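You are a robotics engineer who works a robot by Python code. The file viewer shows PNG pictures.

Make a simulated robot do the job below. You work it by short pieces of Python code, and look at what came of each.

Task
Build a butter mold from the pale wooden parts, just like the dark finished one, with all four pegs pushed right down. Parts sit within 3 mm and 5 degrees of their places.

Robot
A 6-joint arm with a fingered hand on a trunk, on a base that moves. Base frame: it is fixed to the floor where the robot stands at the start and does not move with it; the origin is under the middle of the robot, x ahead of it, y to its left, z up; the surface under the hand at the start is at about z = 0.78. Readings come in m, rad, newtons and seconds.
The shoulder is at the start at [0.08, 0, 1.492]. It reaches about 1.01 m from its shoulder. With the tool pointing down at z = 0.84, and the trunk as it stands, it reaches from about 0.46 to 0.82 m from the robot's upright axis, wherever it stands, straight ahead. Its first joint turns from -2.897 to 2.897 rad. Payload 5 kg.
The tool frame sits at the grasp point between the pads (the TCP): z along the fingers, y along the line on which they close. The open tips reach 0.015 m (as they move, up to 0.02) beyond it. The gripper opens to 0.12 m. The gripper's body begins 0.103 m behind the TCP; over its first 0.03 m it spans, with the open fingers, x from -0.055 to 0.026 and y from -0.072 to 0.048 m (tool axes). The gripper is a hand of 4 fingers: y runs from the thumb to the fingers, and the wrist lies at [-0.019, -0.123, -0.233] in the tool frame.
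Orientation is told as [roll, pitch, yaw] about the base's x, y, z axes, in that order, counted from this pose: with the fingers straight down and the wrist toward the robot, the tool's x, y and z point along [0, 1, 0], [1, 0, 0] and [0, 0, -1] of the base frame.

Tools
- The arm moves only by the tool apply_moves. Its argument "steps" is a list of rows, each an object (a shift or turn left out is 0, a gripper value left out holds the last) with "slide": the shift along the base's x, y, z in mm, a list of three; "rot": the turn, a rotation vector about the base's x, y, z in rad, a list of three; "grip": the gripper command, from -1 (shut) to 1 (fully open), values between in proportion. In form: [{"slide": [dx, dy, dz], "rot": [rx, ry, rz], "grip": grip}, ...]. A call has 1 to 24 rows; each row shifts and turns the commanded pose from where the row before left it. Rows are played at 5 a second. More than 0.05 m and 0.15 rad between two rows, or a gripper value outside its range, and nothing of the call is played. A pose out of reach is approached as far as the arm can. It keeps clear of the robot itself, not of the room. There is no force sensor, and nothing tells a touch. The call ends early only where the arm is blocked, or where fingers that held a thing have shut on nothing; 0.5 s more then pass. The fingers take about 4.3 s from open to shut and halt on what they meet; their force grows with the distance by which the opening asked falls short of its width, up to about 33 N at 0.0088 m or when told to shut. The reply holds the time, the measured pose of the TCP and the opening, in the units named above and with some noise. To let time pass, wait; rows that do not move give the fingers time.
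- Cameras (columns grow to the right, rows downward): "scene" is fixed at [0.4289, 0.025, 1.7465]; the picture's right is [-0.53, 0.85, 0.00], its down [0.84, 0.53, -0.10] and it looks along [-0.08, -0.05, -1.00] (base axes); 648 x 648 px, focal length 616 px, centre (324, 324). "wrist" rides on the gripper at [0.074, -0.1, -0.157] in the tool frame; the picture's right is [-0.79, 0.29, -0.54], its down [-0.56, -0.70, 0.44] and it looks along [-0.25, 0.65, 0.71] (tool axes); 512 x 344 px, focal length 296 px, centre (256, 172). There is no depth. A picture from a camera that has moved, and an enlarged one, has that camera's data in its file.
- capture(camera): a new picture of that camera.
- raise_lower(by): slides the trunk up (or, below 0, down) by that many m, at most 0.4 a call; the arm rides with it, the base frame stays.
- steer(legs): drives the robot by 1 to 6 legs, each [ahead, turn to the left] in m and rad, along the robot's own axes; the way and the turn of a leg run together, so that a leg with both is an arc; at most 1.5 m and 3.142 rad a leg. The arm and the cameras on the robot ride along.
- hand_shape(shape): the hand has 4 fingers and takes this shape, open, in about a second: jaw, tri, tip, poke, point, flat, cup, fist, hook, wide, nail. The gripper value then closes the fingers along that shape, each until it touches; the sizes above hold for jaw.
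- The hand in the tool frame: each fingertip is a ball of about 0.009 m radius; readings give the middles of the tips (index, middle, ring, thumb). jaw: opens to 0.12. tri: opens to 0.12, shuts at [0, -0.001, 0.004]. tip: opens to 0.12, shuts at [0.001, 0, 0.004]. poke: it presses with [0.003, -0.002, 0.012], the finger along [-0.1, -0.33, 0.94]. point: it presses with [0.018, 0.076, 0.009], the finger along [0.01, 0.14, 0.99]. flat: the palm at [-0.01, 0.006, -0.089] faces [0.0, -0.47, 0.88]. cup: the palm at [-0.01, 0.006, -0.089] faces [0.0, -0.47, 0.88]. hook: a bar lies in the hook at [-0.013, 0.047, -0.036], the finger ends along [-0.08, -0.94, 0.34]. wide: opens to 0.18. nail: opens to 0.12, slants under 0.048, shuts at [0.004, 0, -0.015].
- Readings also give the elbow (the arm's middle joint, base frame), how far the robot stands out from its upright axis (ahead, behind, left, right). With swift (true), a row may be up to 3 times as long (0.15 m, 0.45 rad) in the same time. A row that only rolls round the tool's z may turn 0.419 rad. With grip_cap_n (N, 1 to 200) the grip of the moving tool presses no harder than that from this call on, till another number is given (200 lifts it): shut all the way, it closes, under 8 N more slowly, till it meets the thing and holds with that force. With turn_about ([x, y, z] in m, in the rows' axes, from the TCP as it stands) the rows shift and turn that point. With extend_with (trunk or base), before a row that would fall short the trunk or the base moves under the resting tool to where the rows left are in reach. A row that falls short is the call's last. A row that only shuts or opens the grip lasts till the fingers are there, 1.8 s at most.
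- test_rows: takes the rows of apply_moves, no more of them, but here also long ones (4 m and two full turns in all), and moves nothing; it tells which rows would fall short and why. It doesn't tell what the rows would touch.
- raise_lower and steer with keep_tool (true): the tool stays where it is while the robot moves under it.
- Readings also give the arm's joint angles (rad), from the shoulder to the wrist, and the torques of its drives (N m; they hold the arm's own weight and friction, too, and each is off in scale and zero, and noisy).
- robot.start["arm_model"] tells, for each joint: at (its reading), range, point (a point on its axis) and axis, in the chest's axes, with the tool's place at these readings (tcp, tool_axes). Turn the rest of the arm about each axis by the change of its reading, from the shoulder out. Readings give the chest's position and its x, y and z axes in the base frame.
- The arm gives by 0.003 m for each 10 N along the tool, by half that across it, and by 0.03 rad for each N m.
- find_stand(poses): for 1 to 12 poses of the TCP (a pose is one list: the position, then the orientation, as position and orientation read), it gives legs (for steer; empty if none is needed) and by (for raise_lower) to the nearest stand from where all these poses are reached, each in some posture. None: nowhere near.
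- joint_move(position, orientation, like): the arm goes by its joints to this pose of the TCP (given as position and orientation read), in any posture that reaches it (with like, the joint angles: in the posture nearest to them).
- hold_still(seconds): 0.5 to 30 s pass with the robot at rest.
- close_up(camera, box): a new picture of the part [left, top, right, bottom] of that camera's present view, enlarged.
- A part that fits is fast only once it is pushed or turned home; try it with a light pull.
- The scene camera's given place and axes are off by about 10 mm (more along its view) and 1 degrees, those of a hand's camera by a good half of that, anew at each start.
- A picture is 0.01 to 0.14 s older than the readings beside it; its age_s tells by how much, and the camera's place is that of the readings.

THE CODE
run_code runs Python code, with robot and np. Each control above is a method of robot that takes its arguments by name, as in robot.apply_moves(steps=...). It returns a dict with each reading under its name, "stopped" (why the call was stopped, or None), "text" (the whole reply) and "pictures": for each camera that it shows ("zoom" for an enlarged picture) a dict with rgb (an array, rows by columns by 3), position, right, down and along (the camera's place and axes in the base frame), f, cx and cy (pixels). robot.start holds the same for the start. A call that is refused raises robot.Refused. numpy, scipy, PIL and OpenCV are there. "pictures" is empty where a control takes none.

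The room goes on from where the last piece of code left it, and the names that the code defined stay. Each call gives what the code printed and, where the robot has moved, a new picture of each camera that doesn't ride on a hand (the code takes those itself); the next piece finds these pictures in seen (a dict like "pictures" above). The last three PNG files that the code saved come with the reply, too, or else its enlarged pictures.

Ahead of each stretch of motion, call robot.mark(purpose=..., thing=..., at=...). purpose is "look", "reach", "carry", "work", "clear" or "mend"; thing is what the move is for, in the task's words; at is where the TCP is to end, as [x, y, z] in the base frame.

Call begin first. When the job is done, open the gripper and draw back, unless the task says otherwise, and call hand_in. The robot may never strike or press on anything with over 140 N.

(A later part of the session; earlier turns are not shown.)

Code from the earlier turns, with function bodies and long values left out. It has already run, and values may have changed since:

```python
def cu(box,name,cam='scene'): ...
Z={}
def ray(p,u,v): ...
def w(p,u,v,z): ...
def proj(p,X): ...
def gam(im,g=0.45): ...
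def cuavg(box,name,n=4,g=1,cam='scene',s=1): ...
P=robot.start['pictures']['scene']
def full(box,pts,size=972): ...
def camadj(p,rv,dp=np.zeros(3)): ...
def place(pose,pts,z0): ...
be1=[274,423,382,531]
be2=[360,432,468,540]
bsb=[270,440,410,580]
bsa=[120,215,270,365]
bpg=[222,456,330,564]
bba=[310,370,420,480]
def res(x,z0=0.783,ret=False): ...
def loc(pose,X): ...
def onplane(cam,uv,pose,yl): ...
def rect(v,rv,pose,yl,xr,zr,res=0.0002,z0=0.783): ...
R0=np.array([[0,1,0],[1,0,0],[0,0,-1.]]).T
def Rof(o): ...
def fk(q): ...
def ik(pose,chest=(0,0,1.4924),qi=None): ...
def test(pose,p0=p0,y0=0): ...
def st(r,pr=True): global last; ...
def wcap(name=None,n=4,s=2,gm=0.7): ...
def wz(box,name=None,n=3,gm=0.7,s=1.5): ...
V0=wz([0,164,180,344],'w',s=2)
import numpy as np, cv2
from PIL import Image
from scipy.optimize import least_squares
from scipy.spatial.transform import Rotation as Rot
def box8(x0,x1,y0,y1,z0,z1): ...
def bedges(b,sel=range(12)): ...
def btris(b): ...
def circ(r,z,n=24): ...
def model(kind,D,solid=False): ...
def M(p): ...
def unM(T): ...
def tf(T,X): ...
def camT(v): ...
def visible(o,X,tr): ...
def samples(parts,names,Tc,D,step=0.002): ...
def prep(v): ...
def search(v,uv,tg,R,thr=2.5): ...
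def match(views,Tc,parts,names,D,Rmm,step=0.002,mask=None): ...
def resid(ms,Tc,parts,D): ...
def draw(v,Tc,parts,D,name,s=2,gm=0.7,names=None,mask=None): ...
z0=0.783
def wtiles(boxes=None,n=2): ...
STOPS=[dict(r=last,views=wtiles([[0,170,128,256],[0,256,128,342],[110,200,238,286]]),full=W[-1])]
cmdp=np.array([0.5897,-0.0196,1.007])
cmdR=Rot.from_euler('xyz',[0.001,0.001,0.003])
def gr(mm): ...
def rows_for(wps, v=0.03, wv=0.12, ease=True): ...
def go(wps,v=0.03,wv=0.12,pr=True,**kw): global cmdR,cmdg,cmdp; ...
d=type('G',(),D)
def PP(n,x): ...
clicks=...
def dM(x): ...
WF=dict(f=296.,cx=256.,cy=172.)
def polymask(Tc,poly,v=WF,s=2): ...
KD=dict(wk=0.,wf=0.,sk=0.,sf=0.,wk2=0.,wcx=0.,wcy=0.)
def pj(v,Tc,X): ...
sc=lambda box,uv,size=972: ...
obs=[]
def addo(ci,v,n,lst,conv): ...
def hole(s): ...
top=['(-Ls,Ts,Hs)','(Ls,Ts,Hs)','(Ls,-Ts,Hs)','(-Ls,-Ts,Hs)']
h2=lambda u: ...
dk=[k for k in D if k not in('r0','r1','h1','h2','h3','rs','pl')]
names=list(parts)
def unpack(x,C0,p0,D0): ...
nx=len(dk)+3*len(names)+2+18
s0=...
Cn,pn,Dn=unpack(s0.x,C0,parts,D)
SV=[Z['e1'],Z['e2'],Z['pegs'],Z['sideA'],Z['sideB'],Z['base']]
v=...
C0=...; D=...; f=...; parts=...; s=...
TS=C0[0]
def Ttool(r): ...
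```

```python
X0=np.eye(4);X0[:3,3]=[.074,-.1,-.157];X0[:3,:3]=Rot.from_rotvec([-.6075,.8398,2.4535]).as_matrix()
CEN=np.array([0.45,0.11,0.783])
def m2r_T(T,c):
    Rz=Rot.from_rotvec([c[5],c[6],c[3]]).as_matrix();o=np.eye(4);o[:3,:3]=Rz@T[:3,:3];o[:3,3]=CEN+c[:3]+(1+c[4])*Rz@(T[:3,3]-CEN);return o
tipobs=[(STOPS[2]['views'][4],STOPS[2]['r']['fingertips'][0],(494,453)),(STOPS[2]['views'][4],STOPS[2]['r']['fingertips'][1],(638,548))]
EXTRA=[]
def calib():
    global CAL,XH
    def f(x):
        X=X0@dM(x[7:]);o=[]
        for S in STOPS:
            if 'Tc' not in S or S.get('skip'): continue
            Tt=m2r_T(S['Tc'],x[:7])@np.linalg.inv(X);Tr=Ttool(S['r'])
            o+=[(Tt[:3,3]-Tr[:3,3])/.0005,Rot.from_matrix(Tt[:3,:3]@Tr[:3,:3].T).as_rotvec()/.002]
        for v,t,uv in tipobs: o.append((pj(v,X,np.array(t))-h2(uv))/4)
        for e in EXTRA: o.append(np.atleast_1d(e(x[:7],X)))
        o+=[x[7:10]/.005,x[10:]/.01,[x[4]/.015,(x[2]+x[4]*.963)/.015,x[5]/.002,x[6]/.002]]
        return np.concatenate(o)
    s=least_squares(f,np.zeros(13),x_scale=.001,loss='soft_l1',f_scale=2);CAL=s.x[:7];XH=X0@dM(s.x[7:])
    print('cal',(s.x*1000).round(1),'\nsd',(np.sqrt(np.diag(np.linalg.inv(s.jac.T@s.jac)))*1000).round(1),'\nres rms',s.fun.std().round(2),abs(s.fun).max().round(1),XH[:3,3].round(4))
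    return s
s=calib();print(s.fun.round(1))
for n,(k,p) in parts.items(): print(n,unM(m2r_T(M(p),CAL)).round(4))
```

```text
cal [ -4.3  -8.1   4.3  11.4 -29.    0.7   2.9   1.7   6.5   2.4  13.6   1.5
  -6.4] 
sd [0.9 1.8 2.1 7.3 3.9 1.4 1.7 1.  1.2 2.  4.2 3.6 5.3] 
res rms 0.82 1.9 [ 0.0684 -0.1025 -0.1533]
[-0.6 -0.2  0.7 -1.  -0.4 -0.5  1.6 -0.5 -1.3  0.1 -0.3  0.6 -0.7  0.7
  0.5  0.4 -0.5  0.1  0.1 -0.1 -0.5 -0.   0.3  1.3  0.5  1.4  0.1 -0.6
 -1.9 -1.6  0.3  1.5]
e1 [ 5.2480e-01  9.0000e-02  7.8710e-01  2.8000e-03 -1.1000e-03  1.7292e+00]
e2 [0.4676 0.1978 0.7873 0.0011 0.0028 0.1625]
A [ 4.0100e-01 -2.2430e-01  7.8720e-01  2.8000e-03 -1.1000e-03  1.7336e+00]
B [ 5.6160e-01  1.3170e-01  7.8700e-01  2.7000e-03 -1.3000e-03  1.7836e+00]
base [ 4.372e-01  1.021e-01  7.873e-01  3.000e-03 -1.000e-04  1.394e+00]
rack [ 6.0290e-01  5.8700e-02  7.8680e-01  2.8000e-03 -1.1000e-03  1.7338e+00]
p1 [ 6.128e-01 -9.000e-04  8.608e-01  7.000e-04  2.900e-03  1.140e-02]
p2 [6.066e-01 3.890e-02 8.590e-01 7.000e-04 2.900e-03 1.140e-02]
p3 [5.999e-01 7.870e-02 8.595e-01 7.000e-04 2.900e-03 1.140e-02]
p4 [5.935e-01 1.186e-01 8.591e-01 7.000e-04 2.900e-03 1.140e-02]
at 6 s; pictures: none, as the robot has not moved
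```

```python
SC0=[-0.032]
EXTRA=[lambda c,X:(c[4]-SC0[0])/.004]
calib()
def rebase():
    global TS,parts,D,CAL,CEN,z0
    c=CAL.copy();c[5:7]=0
    TS=m2r_T(TS,c);parts={n:(k,unM(m2r_T(M(p),c))) for n,(k,p) in parts.items()};D={k:float(v*(1+c[4])) for k,v in D.items()}
    for S in STOPS:
        if 'Tc' in S: S['Tc']=m2r_T(S['Tc'],c)
    SC0[0]=(1+SC0[0])/(1+c[4])-1;z0+=c[2];CEN=CEN+c[:3];CAL[:5]=0
rebase();print(z0,TS[:3,3],{k:round(v*1000,1) for k,v in D.items()})
e=parts['e2'][1];print(e)
robot.mark(purpose='reach',thing='first end piece',at=[e[0],e[1],0.837])
yaw=e[5]-np.pi/2
go([((e[0]+.001,e[1]-.001,0.878),(0,0,yaw),gr(40)),((e[0]+.001,e[1]-.001,0.837),None,gr(30))],v=0.02)
def snap(sbox=None,tiles=None):
    S=dict(r=last,views=wtiles(tiles),full=wcap('w'));STOPS.append(S)
    if sbox is not None: S['sc']=cuavg(sbox,'t',g=0.6,s=1.5,n=3)
    return S
S=snap([345,420,475,550])
```

```text
cal [ -4.   -7.8   4.8  10.7 -30.4   0.6   2.9   1.6   6.3   2.5  13.2   1.8
  -5.8] 
sd [0.8 1.7 1.9 7.1 2.8 1.4 1.7 0.9 1.1 2.  4.2 3.6 5.2] 
res rms 0.82 2.0 [ 0.0686 -0.1024 -0.1533]
0.7877660440995302 [0.42639083 0.01954324 1.72197084] {'Lb': 32.1, 'T': 8.0, 'H': 70.8, 'Ht': 50.5, 'Hb': 26.4, 'Tt': 8.1, 'Lh': 48.6, 'hs': 4.0, 'Lc': 57.1, 'Lt': 61.5, 'cy': 2.0, 'cz': 2.0, 'Ls': 88.6, 'Ts': 6.1, 'Hs': 70.7, 'm0': 55.1, 'm1': 72.3, 'mz0': 26.1, 'mz1': 50.9, 'pL': 55.3, 'pW': 32.1, 'pH': 17.9, 'pW2': 37.4, 'pH2': 9.6, 'pL2': 53.5, 'rkL': 78.4, 'rkW': 14.0, 'rkH': 36.3, 'r0': 5.2, 'r1': 8.1, 'h1': 4.8, 'h2': 13.6, 'h3': 17.5, 'rs': 3.5, 'pl': 67.9}
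[0.46789625 0.19784887 0.78776604 0.         0.         0.16169766]
t 7.6 pos [0.4678, 0.1975, 0.838] ori [0.001, 0.002, -1.411] open 0.028 stop None 
 tips [[0.0116, 0.0238, 0.0053], [-0.0104, 0.0231, 0.0048], [-0.0328, -0.0084, -0.066], [0.0003, -0.0231, 0.003]] 
 tq [1.12, 22.54, -0.69, 6.35, -1.33, -0.77, -0.04]
 meas-cmd mm [-1.1  0.7  1. ] mrad [ 1.  2. -2.]
at 8 s; pictures: scene, w.png, t.png
```

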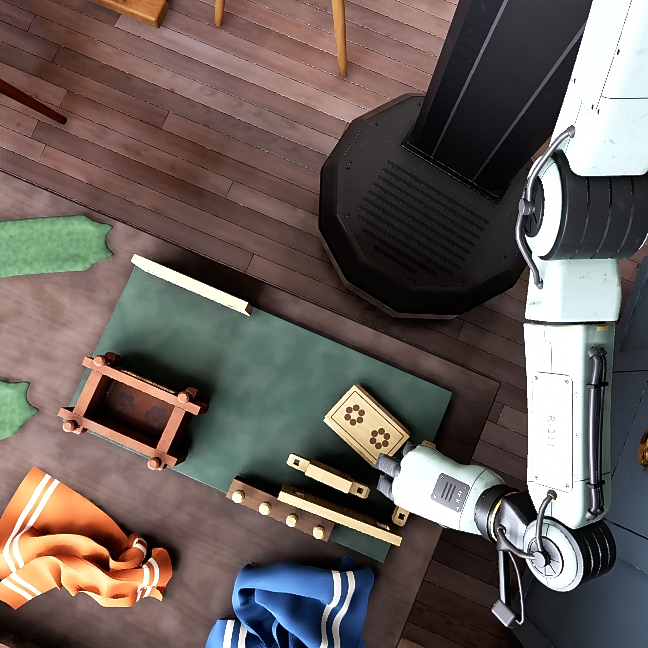

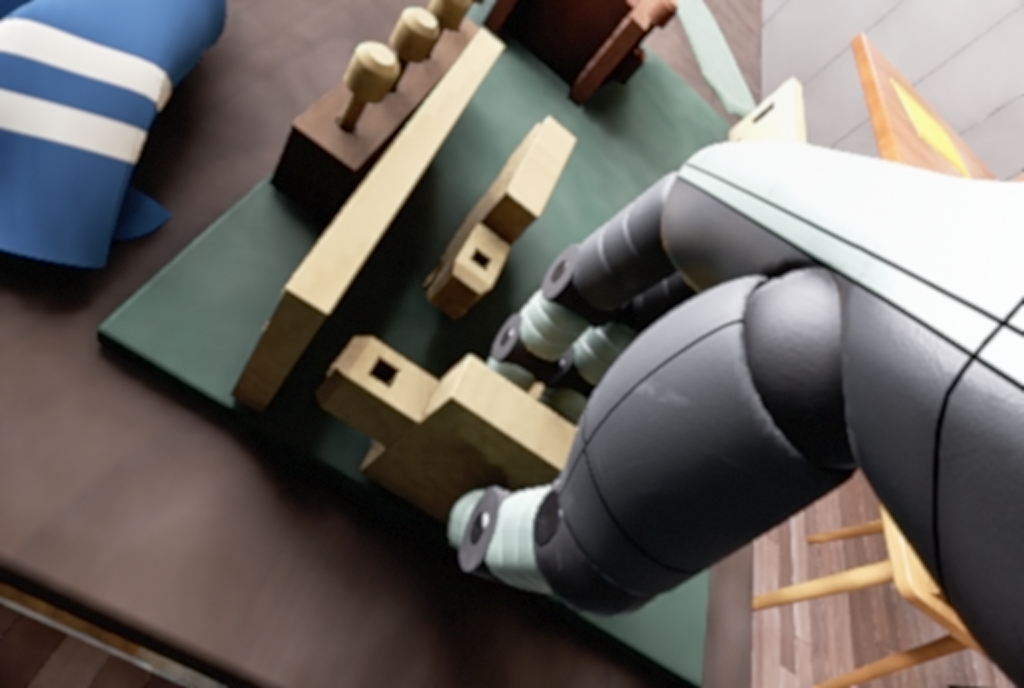

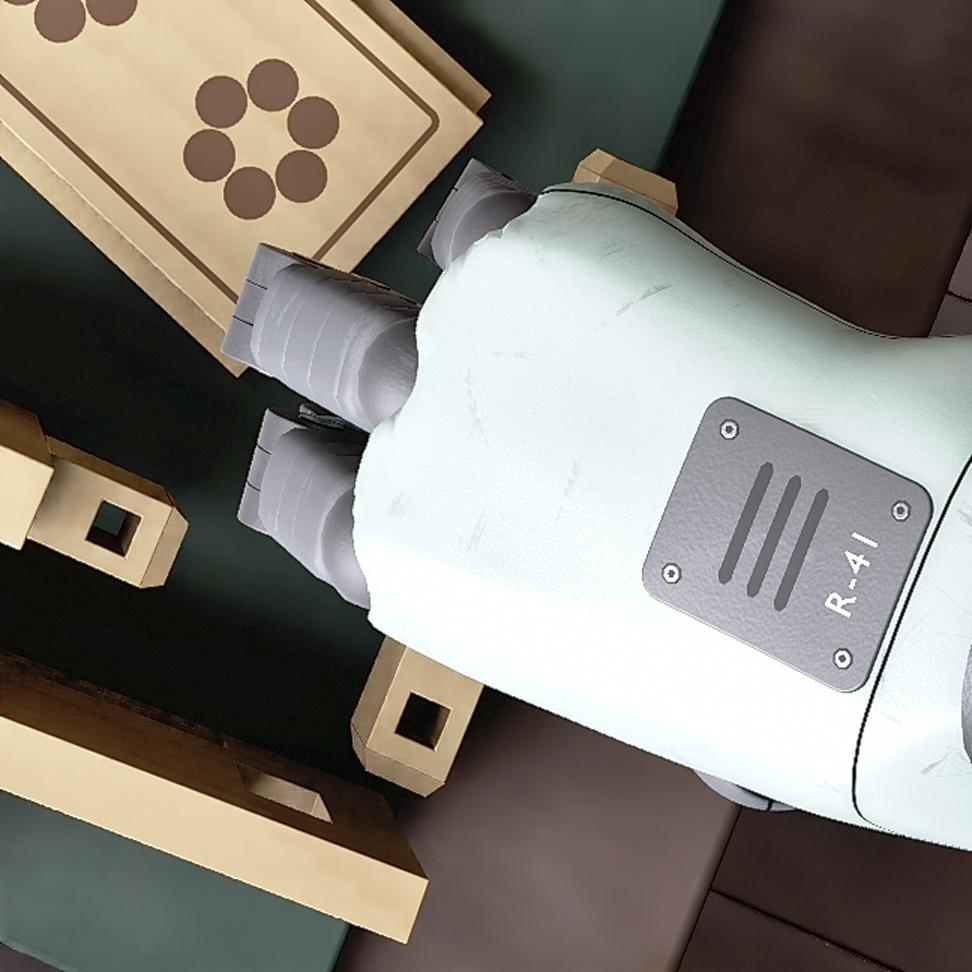

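```python
STATICPOLY=[(1030,170),(700,130),(660,170),(660,300),(580,400),(545,490),(530,590),(620,630),(850,490),(960,695),(1030,695)]
def capsules(r,scene):
    tp=np.array(r['fingertips']);C=[]
    for t in tp[:3]:
        if t[2]>-.03:
            pip=np.array([t[0],0.032+0.45*t[1],-0.042]);C+=[(t,pip,.0115),(pip,np.array([t[0],.02,-.085]),.012)]
        elif scene: C+=[(t,np.array([t[0],.015,-.045]),.012)]
    t=tp[3];ip=t+[.004,-.018,-.02];C+=[(t,ip,.0125),(ip,np.array([0,-.04+.45*t[1],-.047]),.014)]
    if scene: C+=[(np.array([-.014,-.005,-.095]),np.array([-.016,-.06,-.15]),.043),(np.array([-.019,-.07,-.16]),np.array([-.019,-.123,-.233]),.05),(np.array([.074,-.1,-.157]),np.array([0,-.11,-.2]),.022)]
    T=Ttool(r);C=[(tf(T,a),tf(T,b),rr) for a,b,rr in C]
    if scene: C+=[(tf(T,np.array([-.019,-.123,-.233])),np.array(r['elbow']),.06)]
    return C
def capmask(C):
    S=np.array([np.r_[a+(b-a)*t,r] for a,b,r in C for t in np.linspace(0,1,int(np.linalg.norm(b-a)/r*3)+2)])
    def m(o,X):
        d=X-o;L=np.linalg.norm(d,axis=1);d=d/L[:,None];c=S[:,:3]-o;t=d@c.T;d2=(c*c).sum(1)[None]-t*t
        return ~((d2<S[:,3]**2)&(t<L[:,None]+.002)).any(1)
    return m
def wmask(S,Tc):
    a=polymask(Tc,STATICPOLY);b=capmask(capsules(S['r'],False));return lambda o,X:a(o,X)&b(o,X)
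def smask(S): return capmask(capsules(S['r'],True))
def applyd(p,x,dof):
    if dof==3: p=p.copy();p[[0,1,5]]+=x;return p
    T=M(p);C=np.eye(4);C[2,3]=.045;return unM(T@C@dM(x)@np.linalg.inv(C))
def locate(S,free={},Rs=(1.5,1,.6,.5),use=None,pr=True,wp=.05):
    global parts
    use=use or [n for n in parts if parts[n][0]!='peg'];T0=Ttool(S['r'])@XH;Tc=S.get('Tc',T0);old=dict(parts)
    svs=S.get('scs',[S['sc']] if 'sc' in S else [])
    for R in Rs:
        mw=match(S['views'],Tc,parts,use,D,R,mask=wmask(S,Tc));msn=match(svs,TS,parts,list(free),D,R,mask=smask(S),step=.001) if free and svs else []
        def un(x):
            pn=dict(parts);j=6
            for n,dof in free.items(): pn[n]=(parts[n][0],applyd(parts[n][1],x[j:j+dof],dof));j+=dof
            return Tc@dM(x[:6]),pn
        def f(x):
            T,pn=un(x);E=np.linalg.inv(T0)@T
            return np.r_[resid(mw,T,pn,D),resid(msn,TS,pn,D),np.tile(np.r_[E[:3,3]/.001,Rot.from_matrix(E[:3,:3]).as_rotvec()/.003]*.03,30),x[6:]*wp*100]
        s=least_squares(f,np.zeros(6+sum(free.values())),x_scale=.001,loss='cauchy',f_scale=max(.1,R*.2),max_nfev=20);Tc,parts=un(s.x)
    S['Tc']=Tc;S['Tt']=Tc@np.linalg.inv(XH)
    if pr:
        Tr=Ttool(S['r']);print('vis tool - read',((S['Tt'][:3,3]-Tr[:3,3])*1000).round(1),(Rot.from_matrix(S['Tt'][:3,:3]@Tr[:3,:3].T).as_rotvec()*1000).round(1))
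        for n in use:
            a=resid([m for m in mw if m['n']==n],Tc,parts,D);b=resid([m for m in msn if m['n']==n],TS,parts,D)
            if len(a)+len(b): print(' ',n,'w',len(a),np.median(abs(a)).round(2) if len(a) else '','s',len(b),np.median(abs(b)).round(2) if len(b) else '',*(((parts[n][1]*1000).round(1),'d',((parts[n][1]-old[n][1])*1000).round(1)) if n in free else()))
    return Tc
np.set_printoptions(suppress=True,linewidth=170)
def show(S,name='w',names=None):
    # mosaic of the wrist tiles with overlay
    im=np.zeros((1032,1536,3),np.uint8)
    for v in S['views']:
        t=draw(v,S['Tc'],parts,D,None,s=1,names=names,mask=wmask(S,S['Tc']));x,y=int(round(v['box'][0]*3)),int(round(v['box'][1]*3));h,w_=min(344,1032-y),min(512,1536-x);im[y:y+h,x:x+w_]=t[:h,:w_]
    Image.fromarray(im).save(name+'.png')
    if 'sc' in S: draw(S['sc'],TS,parts,D,'t',s=1.5,gm=.6,mask=smask(S),names=names)
def intool(S,n):
    T=np.linalg.inv(M(parts[n][1]))@S['Tt'];print('tips in part frame',(tf(T,np.array(S['r']['fingertips']))*1000).round(1).tolist())
locate(S,{'e2':6});show(S);intool(S,'e2')
```

```text
vis tool - read [-1.2 -0.3 -1.2] [-1.9 -2.1 -0.5]
  e1 w 328 0.07 s 0 
  e2 w 203 0.06 s 327 0.05 [467.9 197.8 787.8  -0.8   0.3 161.2] d [-0.  -0.  -0.  -0.8  0.3 -0.5]
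  A w 201 0.08 s 0 
  B w 261 0.07 s 0 
  rack w 133 0.08 s 0 
tips in part frame [[10.2, -24.2, 43.8], [-11.8, -23.5, 44.2], [-34.4, 8.0, 114.9], [-1.0, 22.7, 46.1]]
at 8 s; pictures: w.png, t.png
```

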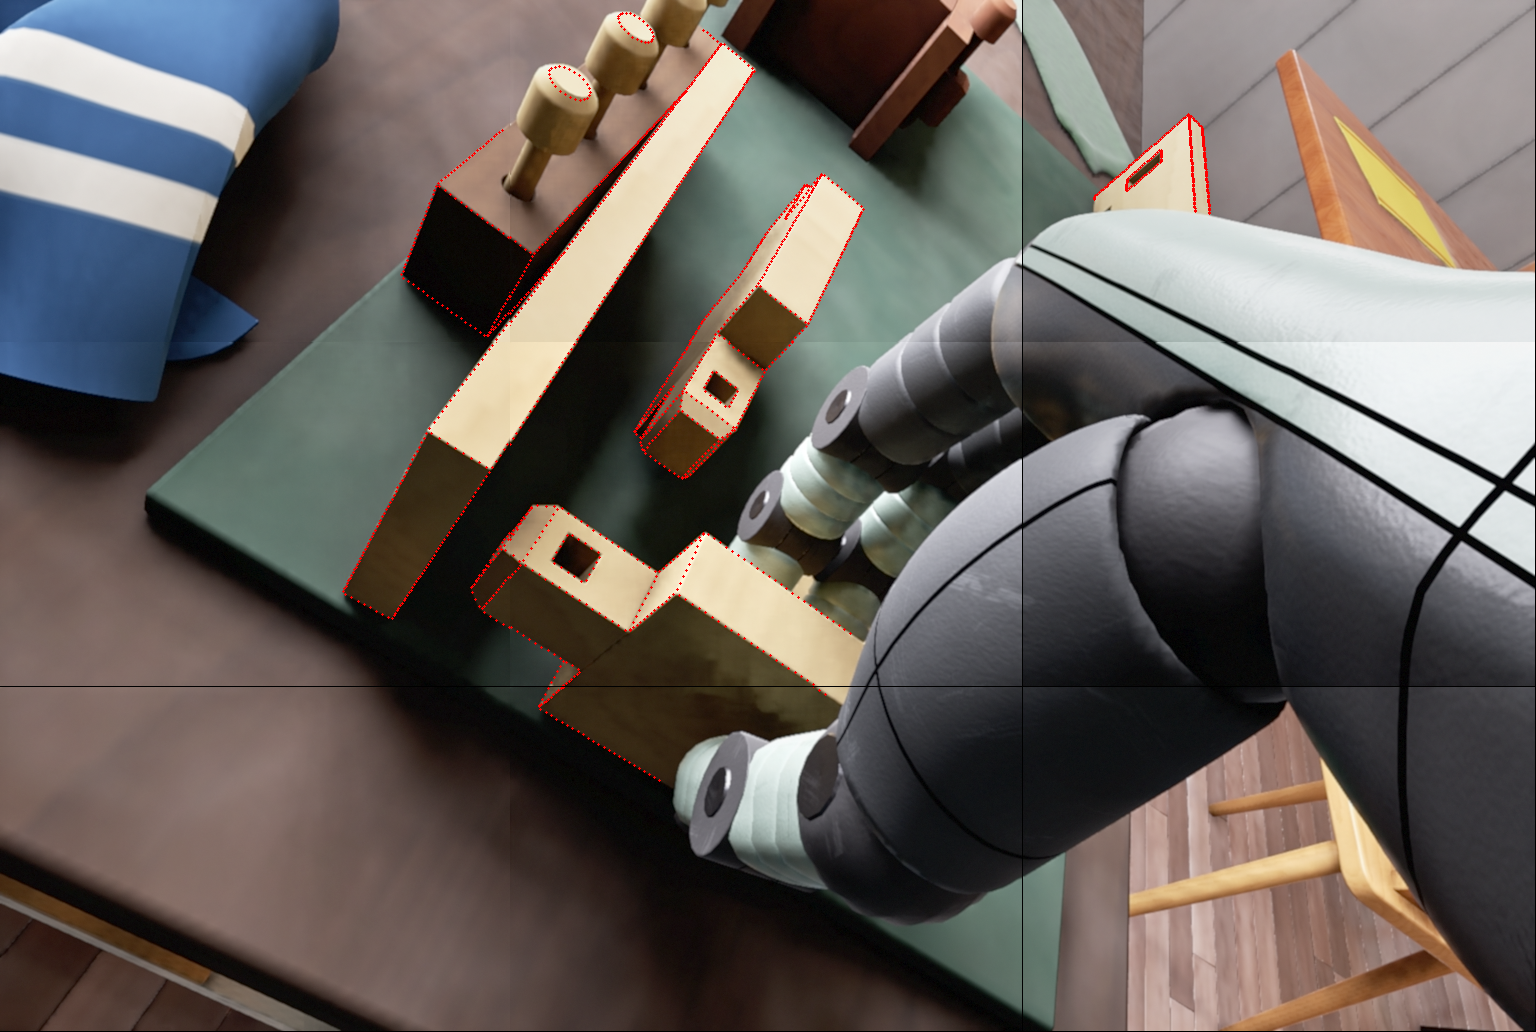

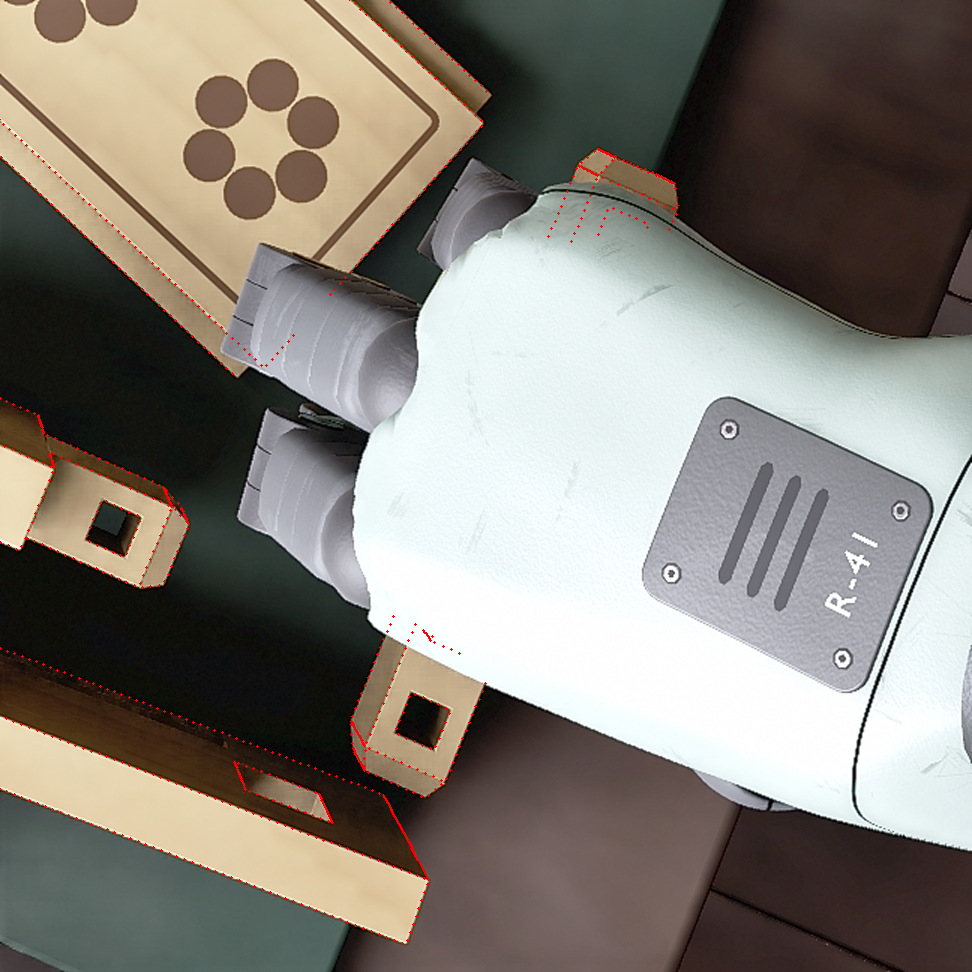

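```python
go([(None,None,-1)],grip_cap_n=12)
S=snap([345,420,475,550]);locate(S,{'e2':6},Rs=(2.5,1.5,1,.6,.5));intool(S,'e2');show(S)
```

```text
t 9.1 pos [0.4681, 0.1976, 0.838] ori [0.003, 0.002, -1.411] open 0.0103 stop None 
 tips [[0.0115, 0.0131, 0.0048], [-0.0117, 0.014, 0.005], [-0.033, -0.0084, -0.0719], [-0.0003, -0.0176, 0.0032]] 
 tq [1.31, 22.13, -0.54, 5.99, -1.42, -0.82, -0.08]
 meas-cmd mm [-0.8  0.8  1. ] mrad [ 3.  2. -2.]
vis tool - read [-1.2 -0.5 -1.4] [-2.5 -1.  -0.7]
  e1 w 317 0.08 s 0 
  e2 w 144 0.15 s 221 0.11 [466.2 198.2 785.3  21.4  44.4 175. ] d [-1.7  0.4 -2.5 22.2 44.1 13.8]
  A w 201 0.08 s 0 
  B w 260 0.07 s 0 
  rack w 138 0.08 s 0 
tips in part frame [[9.7, -13.4, 47.4], [-13.4, -14.0, 46.1], [-38.0, 10.4, 121.4], [-1.6, 17.5, 47.8]]
at 9 s; pictures: scene, w.png, t.png
```

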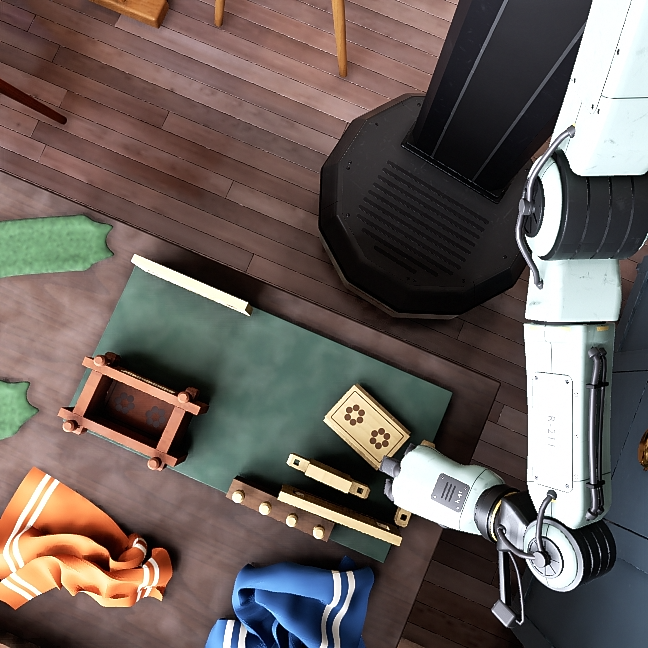

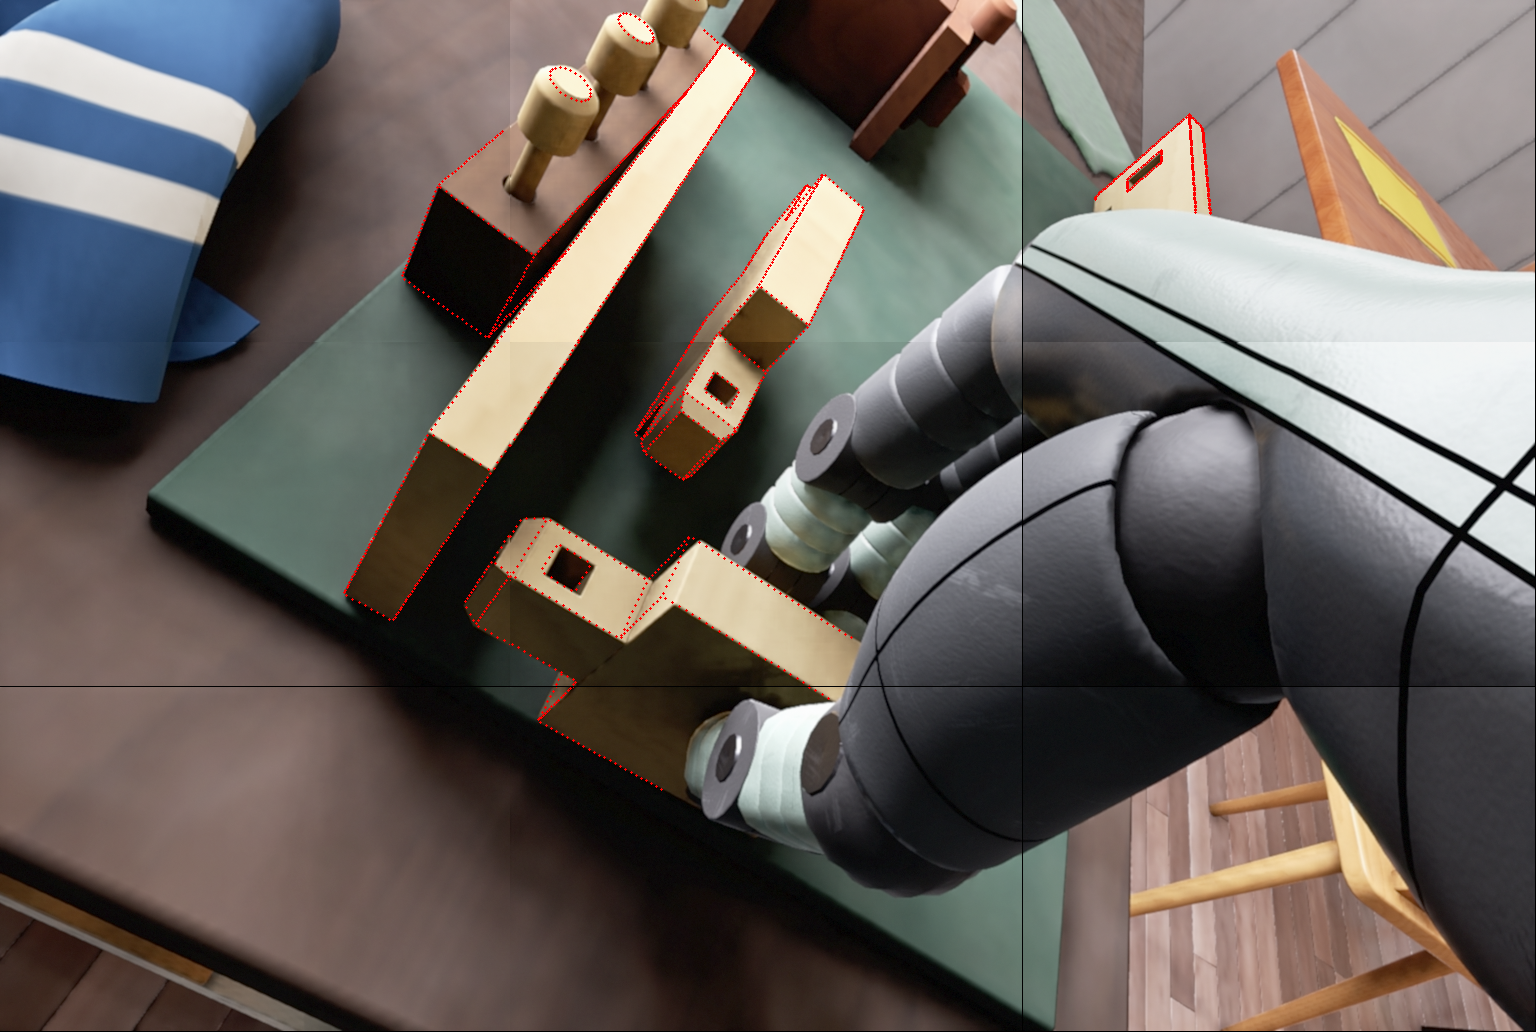

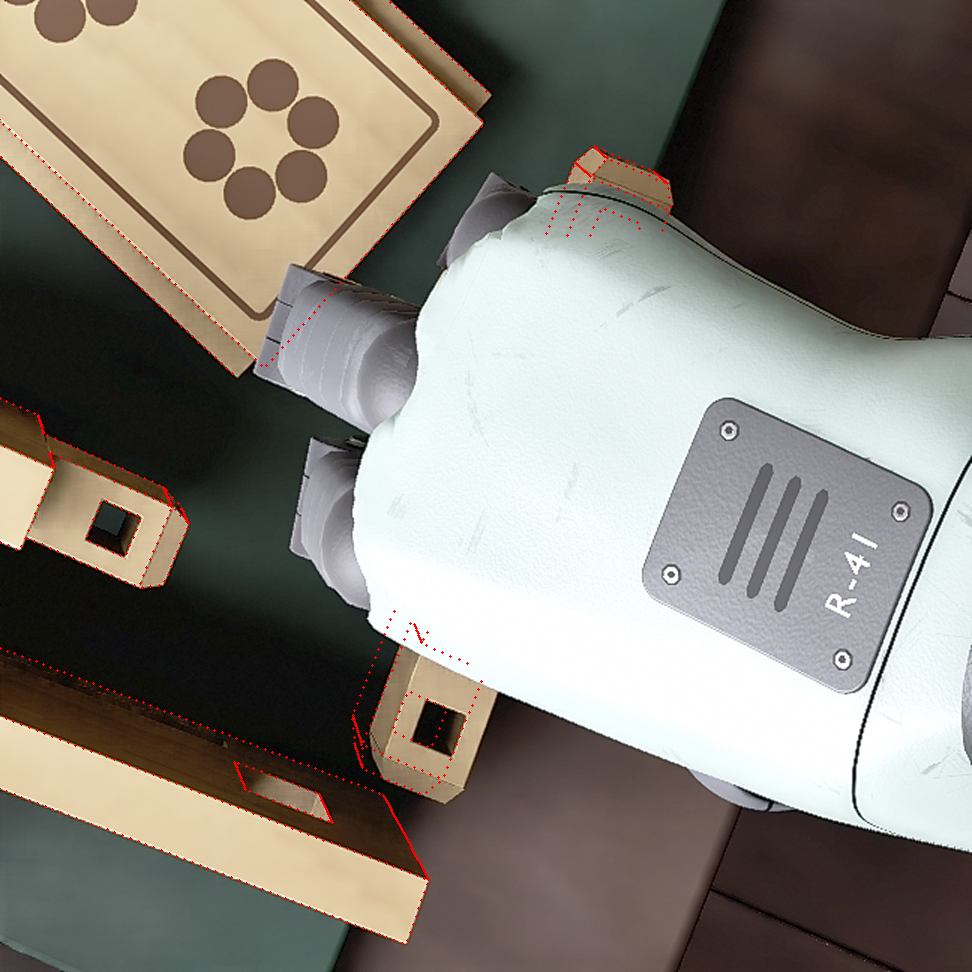

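```python
def gradim(v,sig):
    key=('gr',round(sig,1))
    if key not in v:
        g_=prep(v);gx=np.gradient(g_,axis=1);gy=np.gradient(g_,axis=0);out=[]
        for a in np.arange(12)*np.pi/12:
            al=np.linalg.norm(gx*np.cos(a)+gy*np.sin(a),axis=2);tot=np.sqrt((gx**2+gy**2).sum(2))+1e-6
            out.append(cv2.GaussianBlur((np.tanh(np.maximum(al-1.5,0)/8)*(al/tot)**10).astype(np.float32),(0,0),max(sig,.5)))
        v[key]=np.array(out)
    return v[key]
def coarse(S,n,sd=(.003,.003,.001,.02,.02,.05),N=1500,cams=None):
    global parts
    k,p=parts[n];rs=np.random.RandomState(0);sd=np.array(sd)
    if cams is None:
        Tc=S.get('Tc',Ttool(S['r'])@XH);cams=[(S['views'],Tc,wmask(S,Tc))]+([([S['sc']],TS,smask(S))] if 'sc' in S else [])
    E=model(k,D);pre=[]
    for views,T,mk in cams:
        ei,ts=samples(parts,[n],T,D,.002)[n];A=E[ei,0]+(E[ei,1]-E[ei,0])*ts[:,None];dd=E[ei,1]-E[ei,0];X=tf(M(p),A)
        if len(X)==0: continue
        ok=mk(T[:3,3],X) if mk else np.ones(len(X),bool)
        for v in views:
            uv=pj(v,T,X);h,w_=v['rgb'].shape[:2];o=ok&(uv[:,0]>0)&(uv[:,0]<w_)&(uv[:,1]>0)&(uv[:,1]<h)
            if o.sum()<3: continue
            tg=pj(v,T,tf(M(p),A+dd*1e-3))-uv;b=np.round((np.arctan2(tg[:,1],tg[:,0])+np.pi/2)/(np.pi/12)).astype(int)%12
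            pre.append((v,T,A[o],b[o],v['f']/np.mean((X-T[:3,3])@T[:3,2])/1000))
    def score(xs,sig):
        Rm=Rot.from_rotvec(xs[:,3:]).as_matrix();c=np.array([0,0,.045]);sc=np.zeros(len(xs))
        for v,T,A,b,ppm in pre:
            X=tf(M(p),np.einsum('nij,kj->nki',Rm,A-c)+c+xs[:,None,:3]);uv=pj(v,T,X).astype(int);G_=gradim(v,sig*ppm)
            sc+=G_[b[None],np.clip(uv[...,1],0,G_.shape[1]-1),np.clip(uv[...,0],0,G_.shape[2]-1)].sum(1)
        return sc
    xs=rs.randn(N*3,6)*sd
    for sig,k_ in((1.,.35),(.8,.2),(.5,.12),(.3,.06),(.3,.03)):
        sc=score(xs,sig);el=xs[np.argsort(-sc)[:25]];xs=np.r_[el,el[rs.randint(25,size=N)]+rs.randn(N,6)*sd*k_]
    parts[n]=(k,applyd(p,el[0],6));print('coarse',n,(el[0]*1000).round(1))
    for v,*_ in pre:
        for kk in [kk for kk in v if isinstance(kk,tuple)]: del v[kk]
parts['e2']=('end',np.array([.4679,.19785,z0,0,0,.1617]))
coarse(S,'e2');locate(S,{'e2':6},Rs=(.7,.5,.5));intool(S,'e2');show(S)
```

```text
coarse e2 [ 0.   1.2  0.3  7.9  5.  42. ]
vis tool - read [-1.2 -0.3 -1.2] [-2.2 -0.9 -0.6]
  e1 w 318 0.07 s 0 
  e2 w 204 0.05 s 325 0.06 [467.3 199.6 788.1  11.1   6.5 204.3] d [-0.1  0.2 -0.   3.1  1.6  0.6]
  A w 201 0.09 s 0 
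  B w 260 0.07 s 0 
  rack w 139 0.08 s 0 
tips in part frame [[9.8, -15.3, 44.2], [-13.5, -15.1, 43.8], [-34.5, 9.1, 120.2], [-0.7, 16.0, 45.3]]
at 9 s; pictures: w.png, t.png
```

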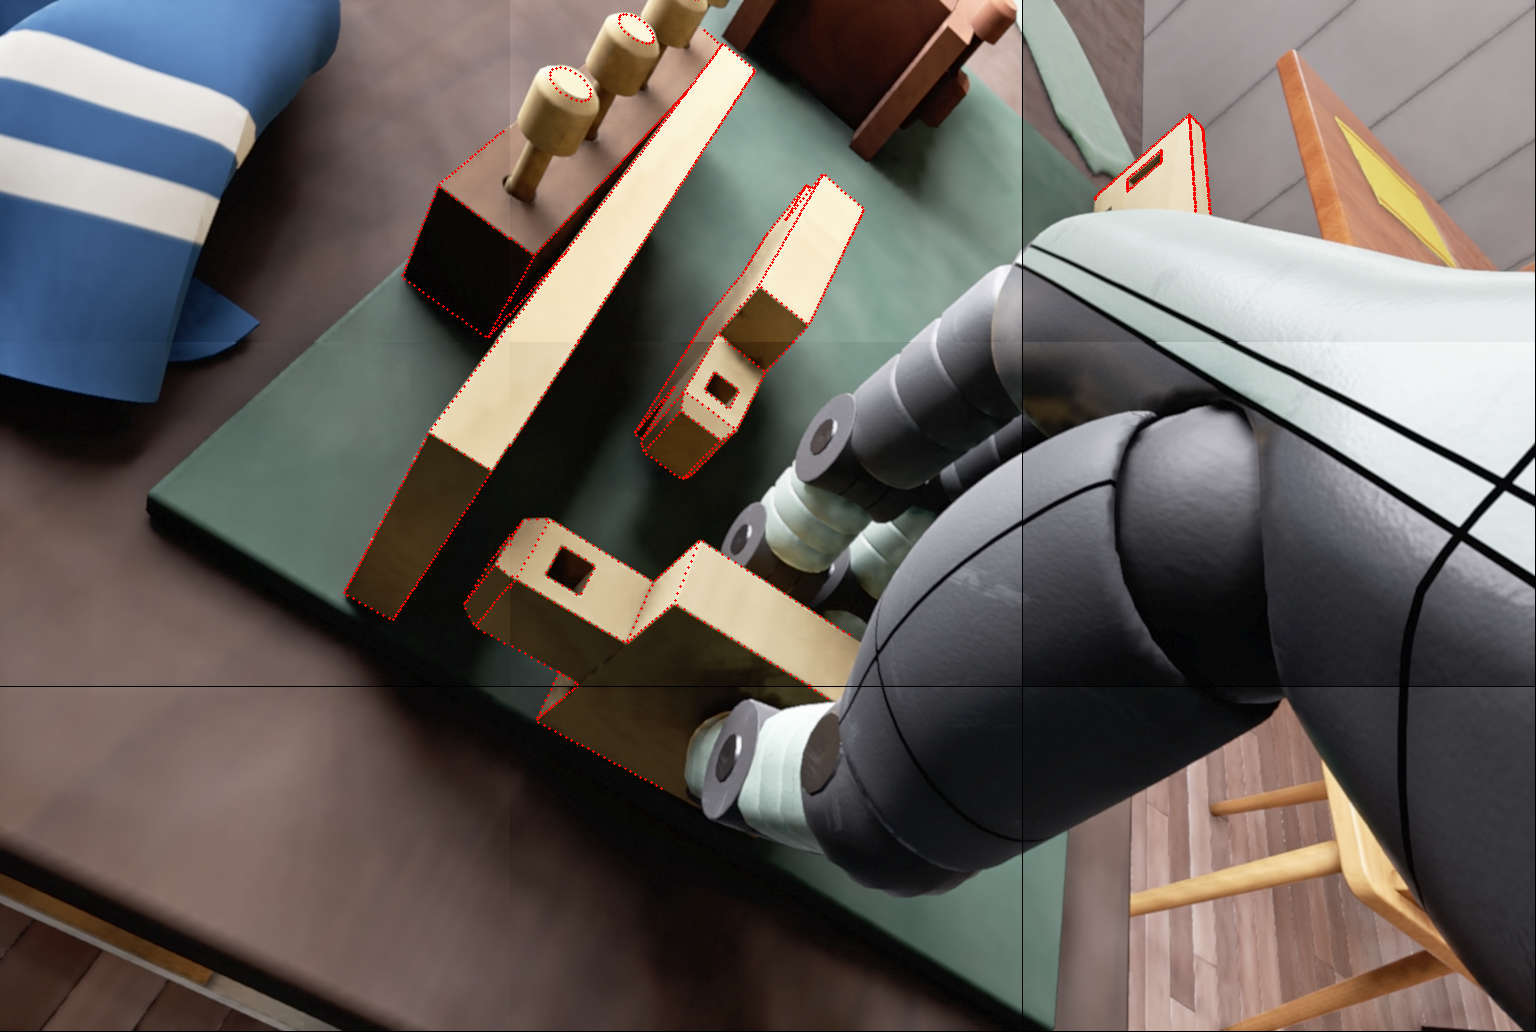

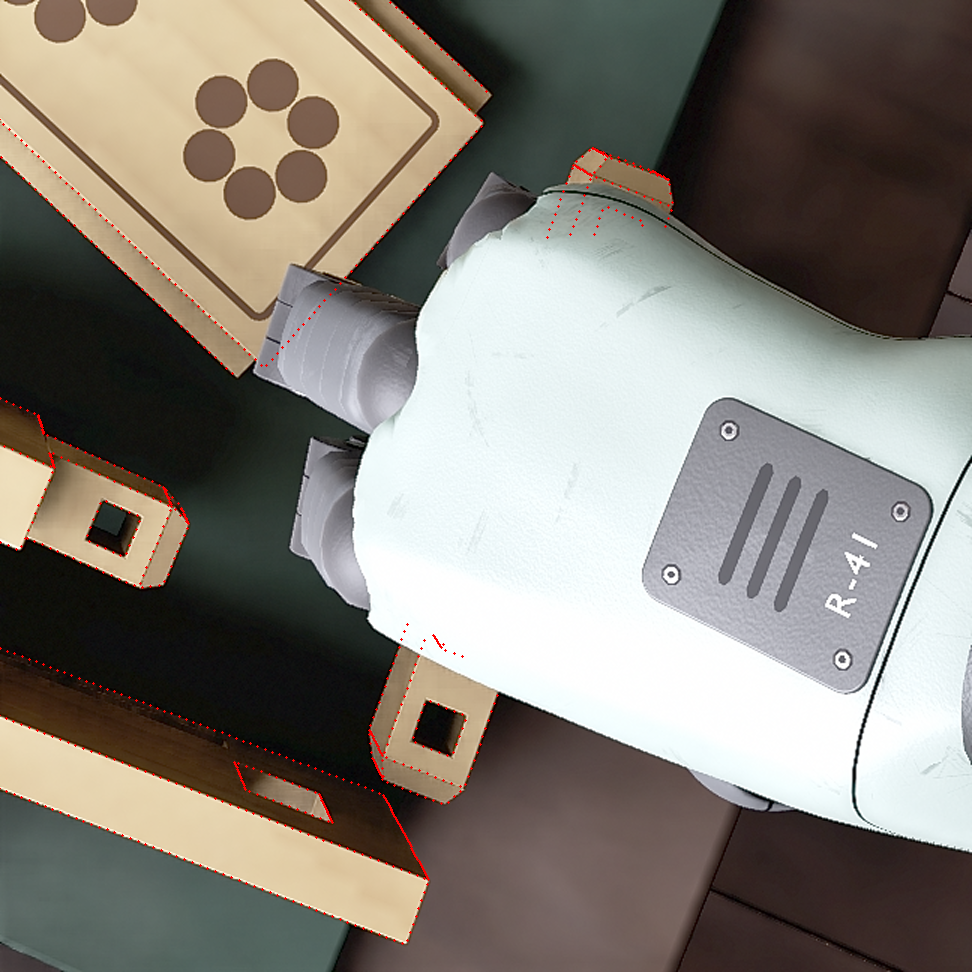

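```python
def foot(k,p,zlo=None):
    d=type('G',(),D)
    if k=='end': P_=[(-d.Lt,-d.Tt+d.cy),(-d.Lc,-d.Tt),(d.Lc,-d.Tt),(d.Lt,-d.Tt+d.cy),(d.Lt,d.Tt-d.cy),(d.Lc,d.Tt),(-d.Lc,d.Tt),(-d.Lt,d.Tt-d.cy)]
    elif k=='base': P_=[(-d.pL,-d.pW),(-d.pL2,-d.pW2),(d.pL2,-d.pW2),(d.pL,-d.pW),(d.pL,d.pW),(d.pL2,d.pW2),(-d.pL2,d.pW2),(-d.pL,d.pW)]
    else:
        a,b=dict(side=(d.Ls,d.Ts),rack=(d.rkL,d.rkW),peg=(d.r1,d.r1))[k];P_=[(-a,-b),(a,-b),(a,b),(-a,b)]
    return tf(M(p),np.c_[np.array(P_),np.zeros(len(P_))])[:,:2]
def pdist(A,B):
    def one(A,B):
        pts=np.concatenate([np.linspace(A[i],A[(i+1)%len(A)],12) for i in range(len(A))])*1000
        return min(-cv2.pointPolygonTest((B*1000).astype(np.float32),(float(x),float(y)),True) for x,y in pts)
    return min(one(A,B),one(B,A))
def inbase(u,n,dyaw,dz=0,ref=None):
    b=parts['base'][1] if ref is None else ref;X=tf(M(b),np.array([u,-n,0]));return np.array([X[0],X[1],z0+dz,0,0,b[5]+dyaw])
for n_ in(0,-.002,-.004):
    t=inbase(.0637,n_,-np.pi/2);print(n_,{k:round(pdist(foot('end',t),foot(*parts[k])),1) for k in('e1','B','base')})
t=inbase(.068,-.005,-np.pi/2)
for a in np.linspace(0,1,6):
    q=parts['e2'][1]*(1-a)+a*t;print(a.round(1),{k:round(pdist(foot('end',q),foot(*parts[k])),1) for k in('e1','B','base')})
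```

```text
0 {'e1': 0.4, 'B': 38.1, 'base': 0.3}
-0.002 {'e1': 2.4, 'B': 40.0, 'base': 0.3}
-0.004 {'e1': 4.4, 'B': 41.8, 'base': 0.3}
0.0 {'e1': 48.9, 'B': 10.4, 'base': 17.8}
0.2 {'e1': 40.7, 'B': 15.8, 'base': 16.9}
0.4 {'e1': 31.2, 'B': 21.6, 'base': 15.0}
0.6 {'e1': 21.8, 'B': 27.8, 'base': 12.3}
0.8 {'e1': 12.8, 'B': 34.3, 'base': 8.8}
1.0 {'e1': 6.0, 'B': 41.1, 'base': 4.6}
at 9 s; pictures: none, as the robot has not moved
```

```python
def hold(S,n):
    global HELD,OFFp,OFFR
    HELD=(n,np.linalg.inv(S['Tt'])@M(parts[n][1]));setoff(S)
def setoff(S):
    global OFFp,OFFR
    OFFp=cmdp-S['Tt'][:3,3];OFFR=cmdR*Rot.from_matrix(S['Tt'][:3,:3]@R0.T).inv()
def wp_for(p,grip=None,v=None):
    T=M(p)@np.linalg.inv(HELD[1]);o=(T[:3,3]+OFFp,OFFR*Rot.from_matrix(T[:3,:3]@R0.T),grip)
    return o if v is None else o+(v,)
def predict(S):
    n=HELD[0];parts[n]=(parts[n][0],unM(S['Tt']@HELD[1]))
def sboxat(X,half=60):
    u=pj(P,TS,np.array(X));return [int(u[0]-half),int(u[1]-half),int(u[0])+half,int(u[1])+half]
def look_held(static,half=60,sd=(.001,.001,.001,.02,.02,.02),also={},at=None):
    n=HELD[0];S=snap(sboxat(np.r_[last['position'][:2],.83] if at is None else at,half));S['Tt']=Ttool(last);predict(S)
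    locate(S,use=static,Rs=(2,1.2,.7),pr=False);predict(S);coarse(S,n,sd);locate(S,{n:6,**also},Rs=(.7,.5,.5));hold(S,n);return S
def relb(n,ref='base'):
    p=unM(np.linalg.inv(M(parts[ref][1]))@M(parts[n][1]));print(n,'in',ref,'u,n,z',(p[:3]*[1000,-1000,1000]).round(2),'rpy mrad',(p[3:5]*1000).round(1),(((p[5]+np.pi/4)%(np.pi/2)-np.pi/4)*1000).round(1));return p
hold(S,'e2')
fin=wp_for(inbase(.0637,-.003,-np.pi/2))
robot.mark(purpose='carry',thing='first end piece',at=fin[0].tolist())
q=parts['e2'][1].copy();q[2]+=.008;q[1]-=.002
go([wp_for(q,v=.008),wp_for(inbase(.0675,-.004,-np.pi/2,.005),v=.01)],wv=.08)
S=look_held(['e1','B','rack','A']);relb('e2');show(S)
```

```text
t 11.0 pos [0.4461, 0.1692, 0.8409] ori [0.003, -0.014, -1.796] open 0.0106 stop None 
 tips [[0.0111, 0.0127, 0.0047], [-0.0109, 0.0137, 0.0037], [-0.0329, -0.0049, -0.078], [-0.0003, -0.0176, 0.0032]] 
 tq [1.38, 23.42, -0.93, 5.7, -1.19, -1.27, -0.12]
 meas-cmd mm [ 0.1  1.6 -0.8] mrad [-4. -2. -5.]
coarse e2 [-0.5 -0.8 -1.4  0.8 -6.5 -3.2]
vis tool - read [-0.5 -1.5 -0.6] [ 1.7 -6.2  4.8]
  e1 w 116 0.07 s 0 
  e2 w 202 0.05 s 214 0.05 [ 446.3  168.7  791.1   -5.4    6.7 -186.2] d [-0.5 -0.2  0.4 -9.4  8.8 -5. ]
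  A w 94 0.14 s 0 
  B w 17 0.08 s 0 
  base w 3 0.03 s 0 
  rack w 59 0.07 s 0 
e2 in base u,n,z [66.94 -3.01  3.32] rpy mrad [-5.4  6.7] -8.7
at 11 s; pictures: scene, w.png, t.png
```

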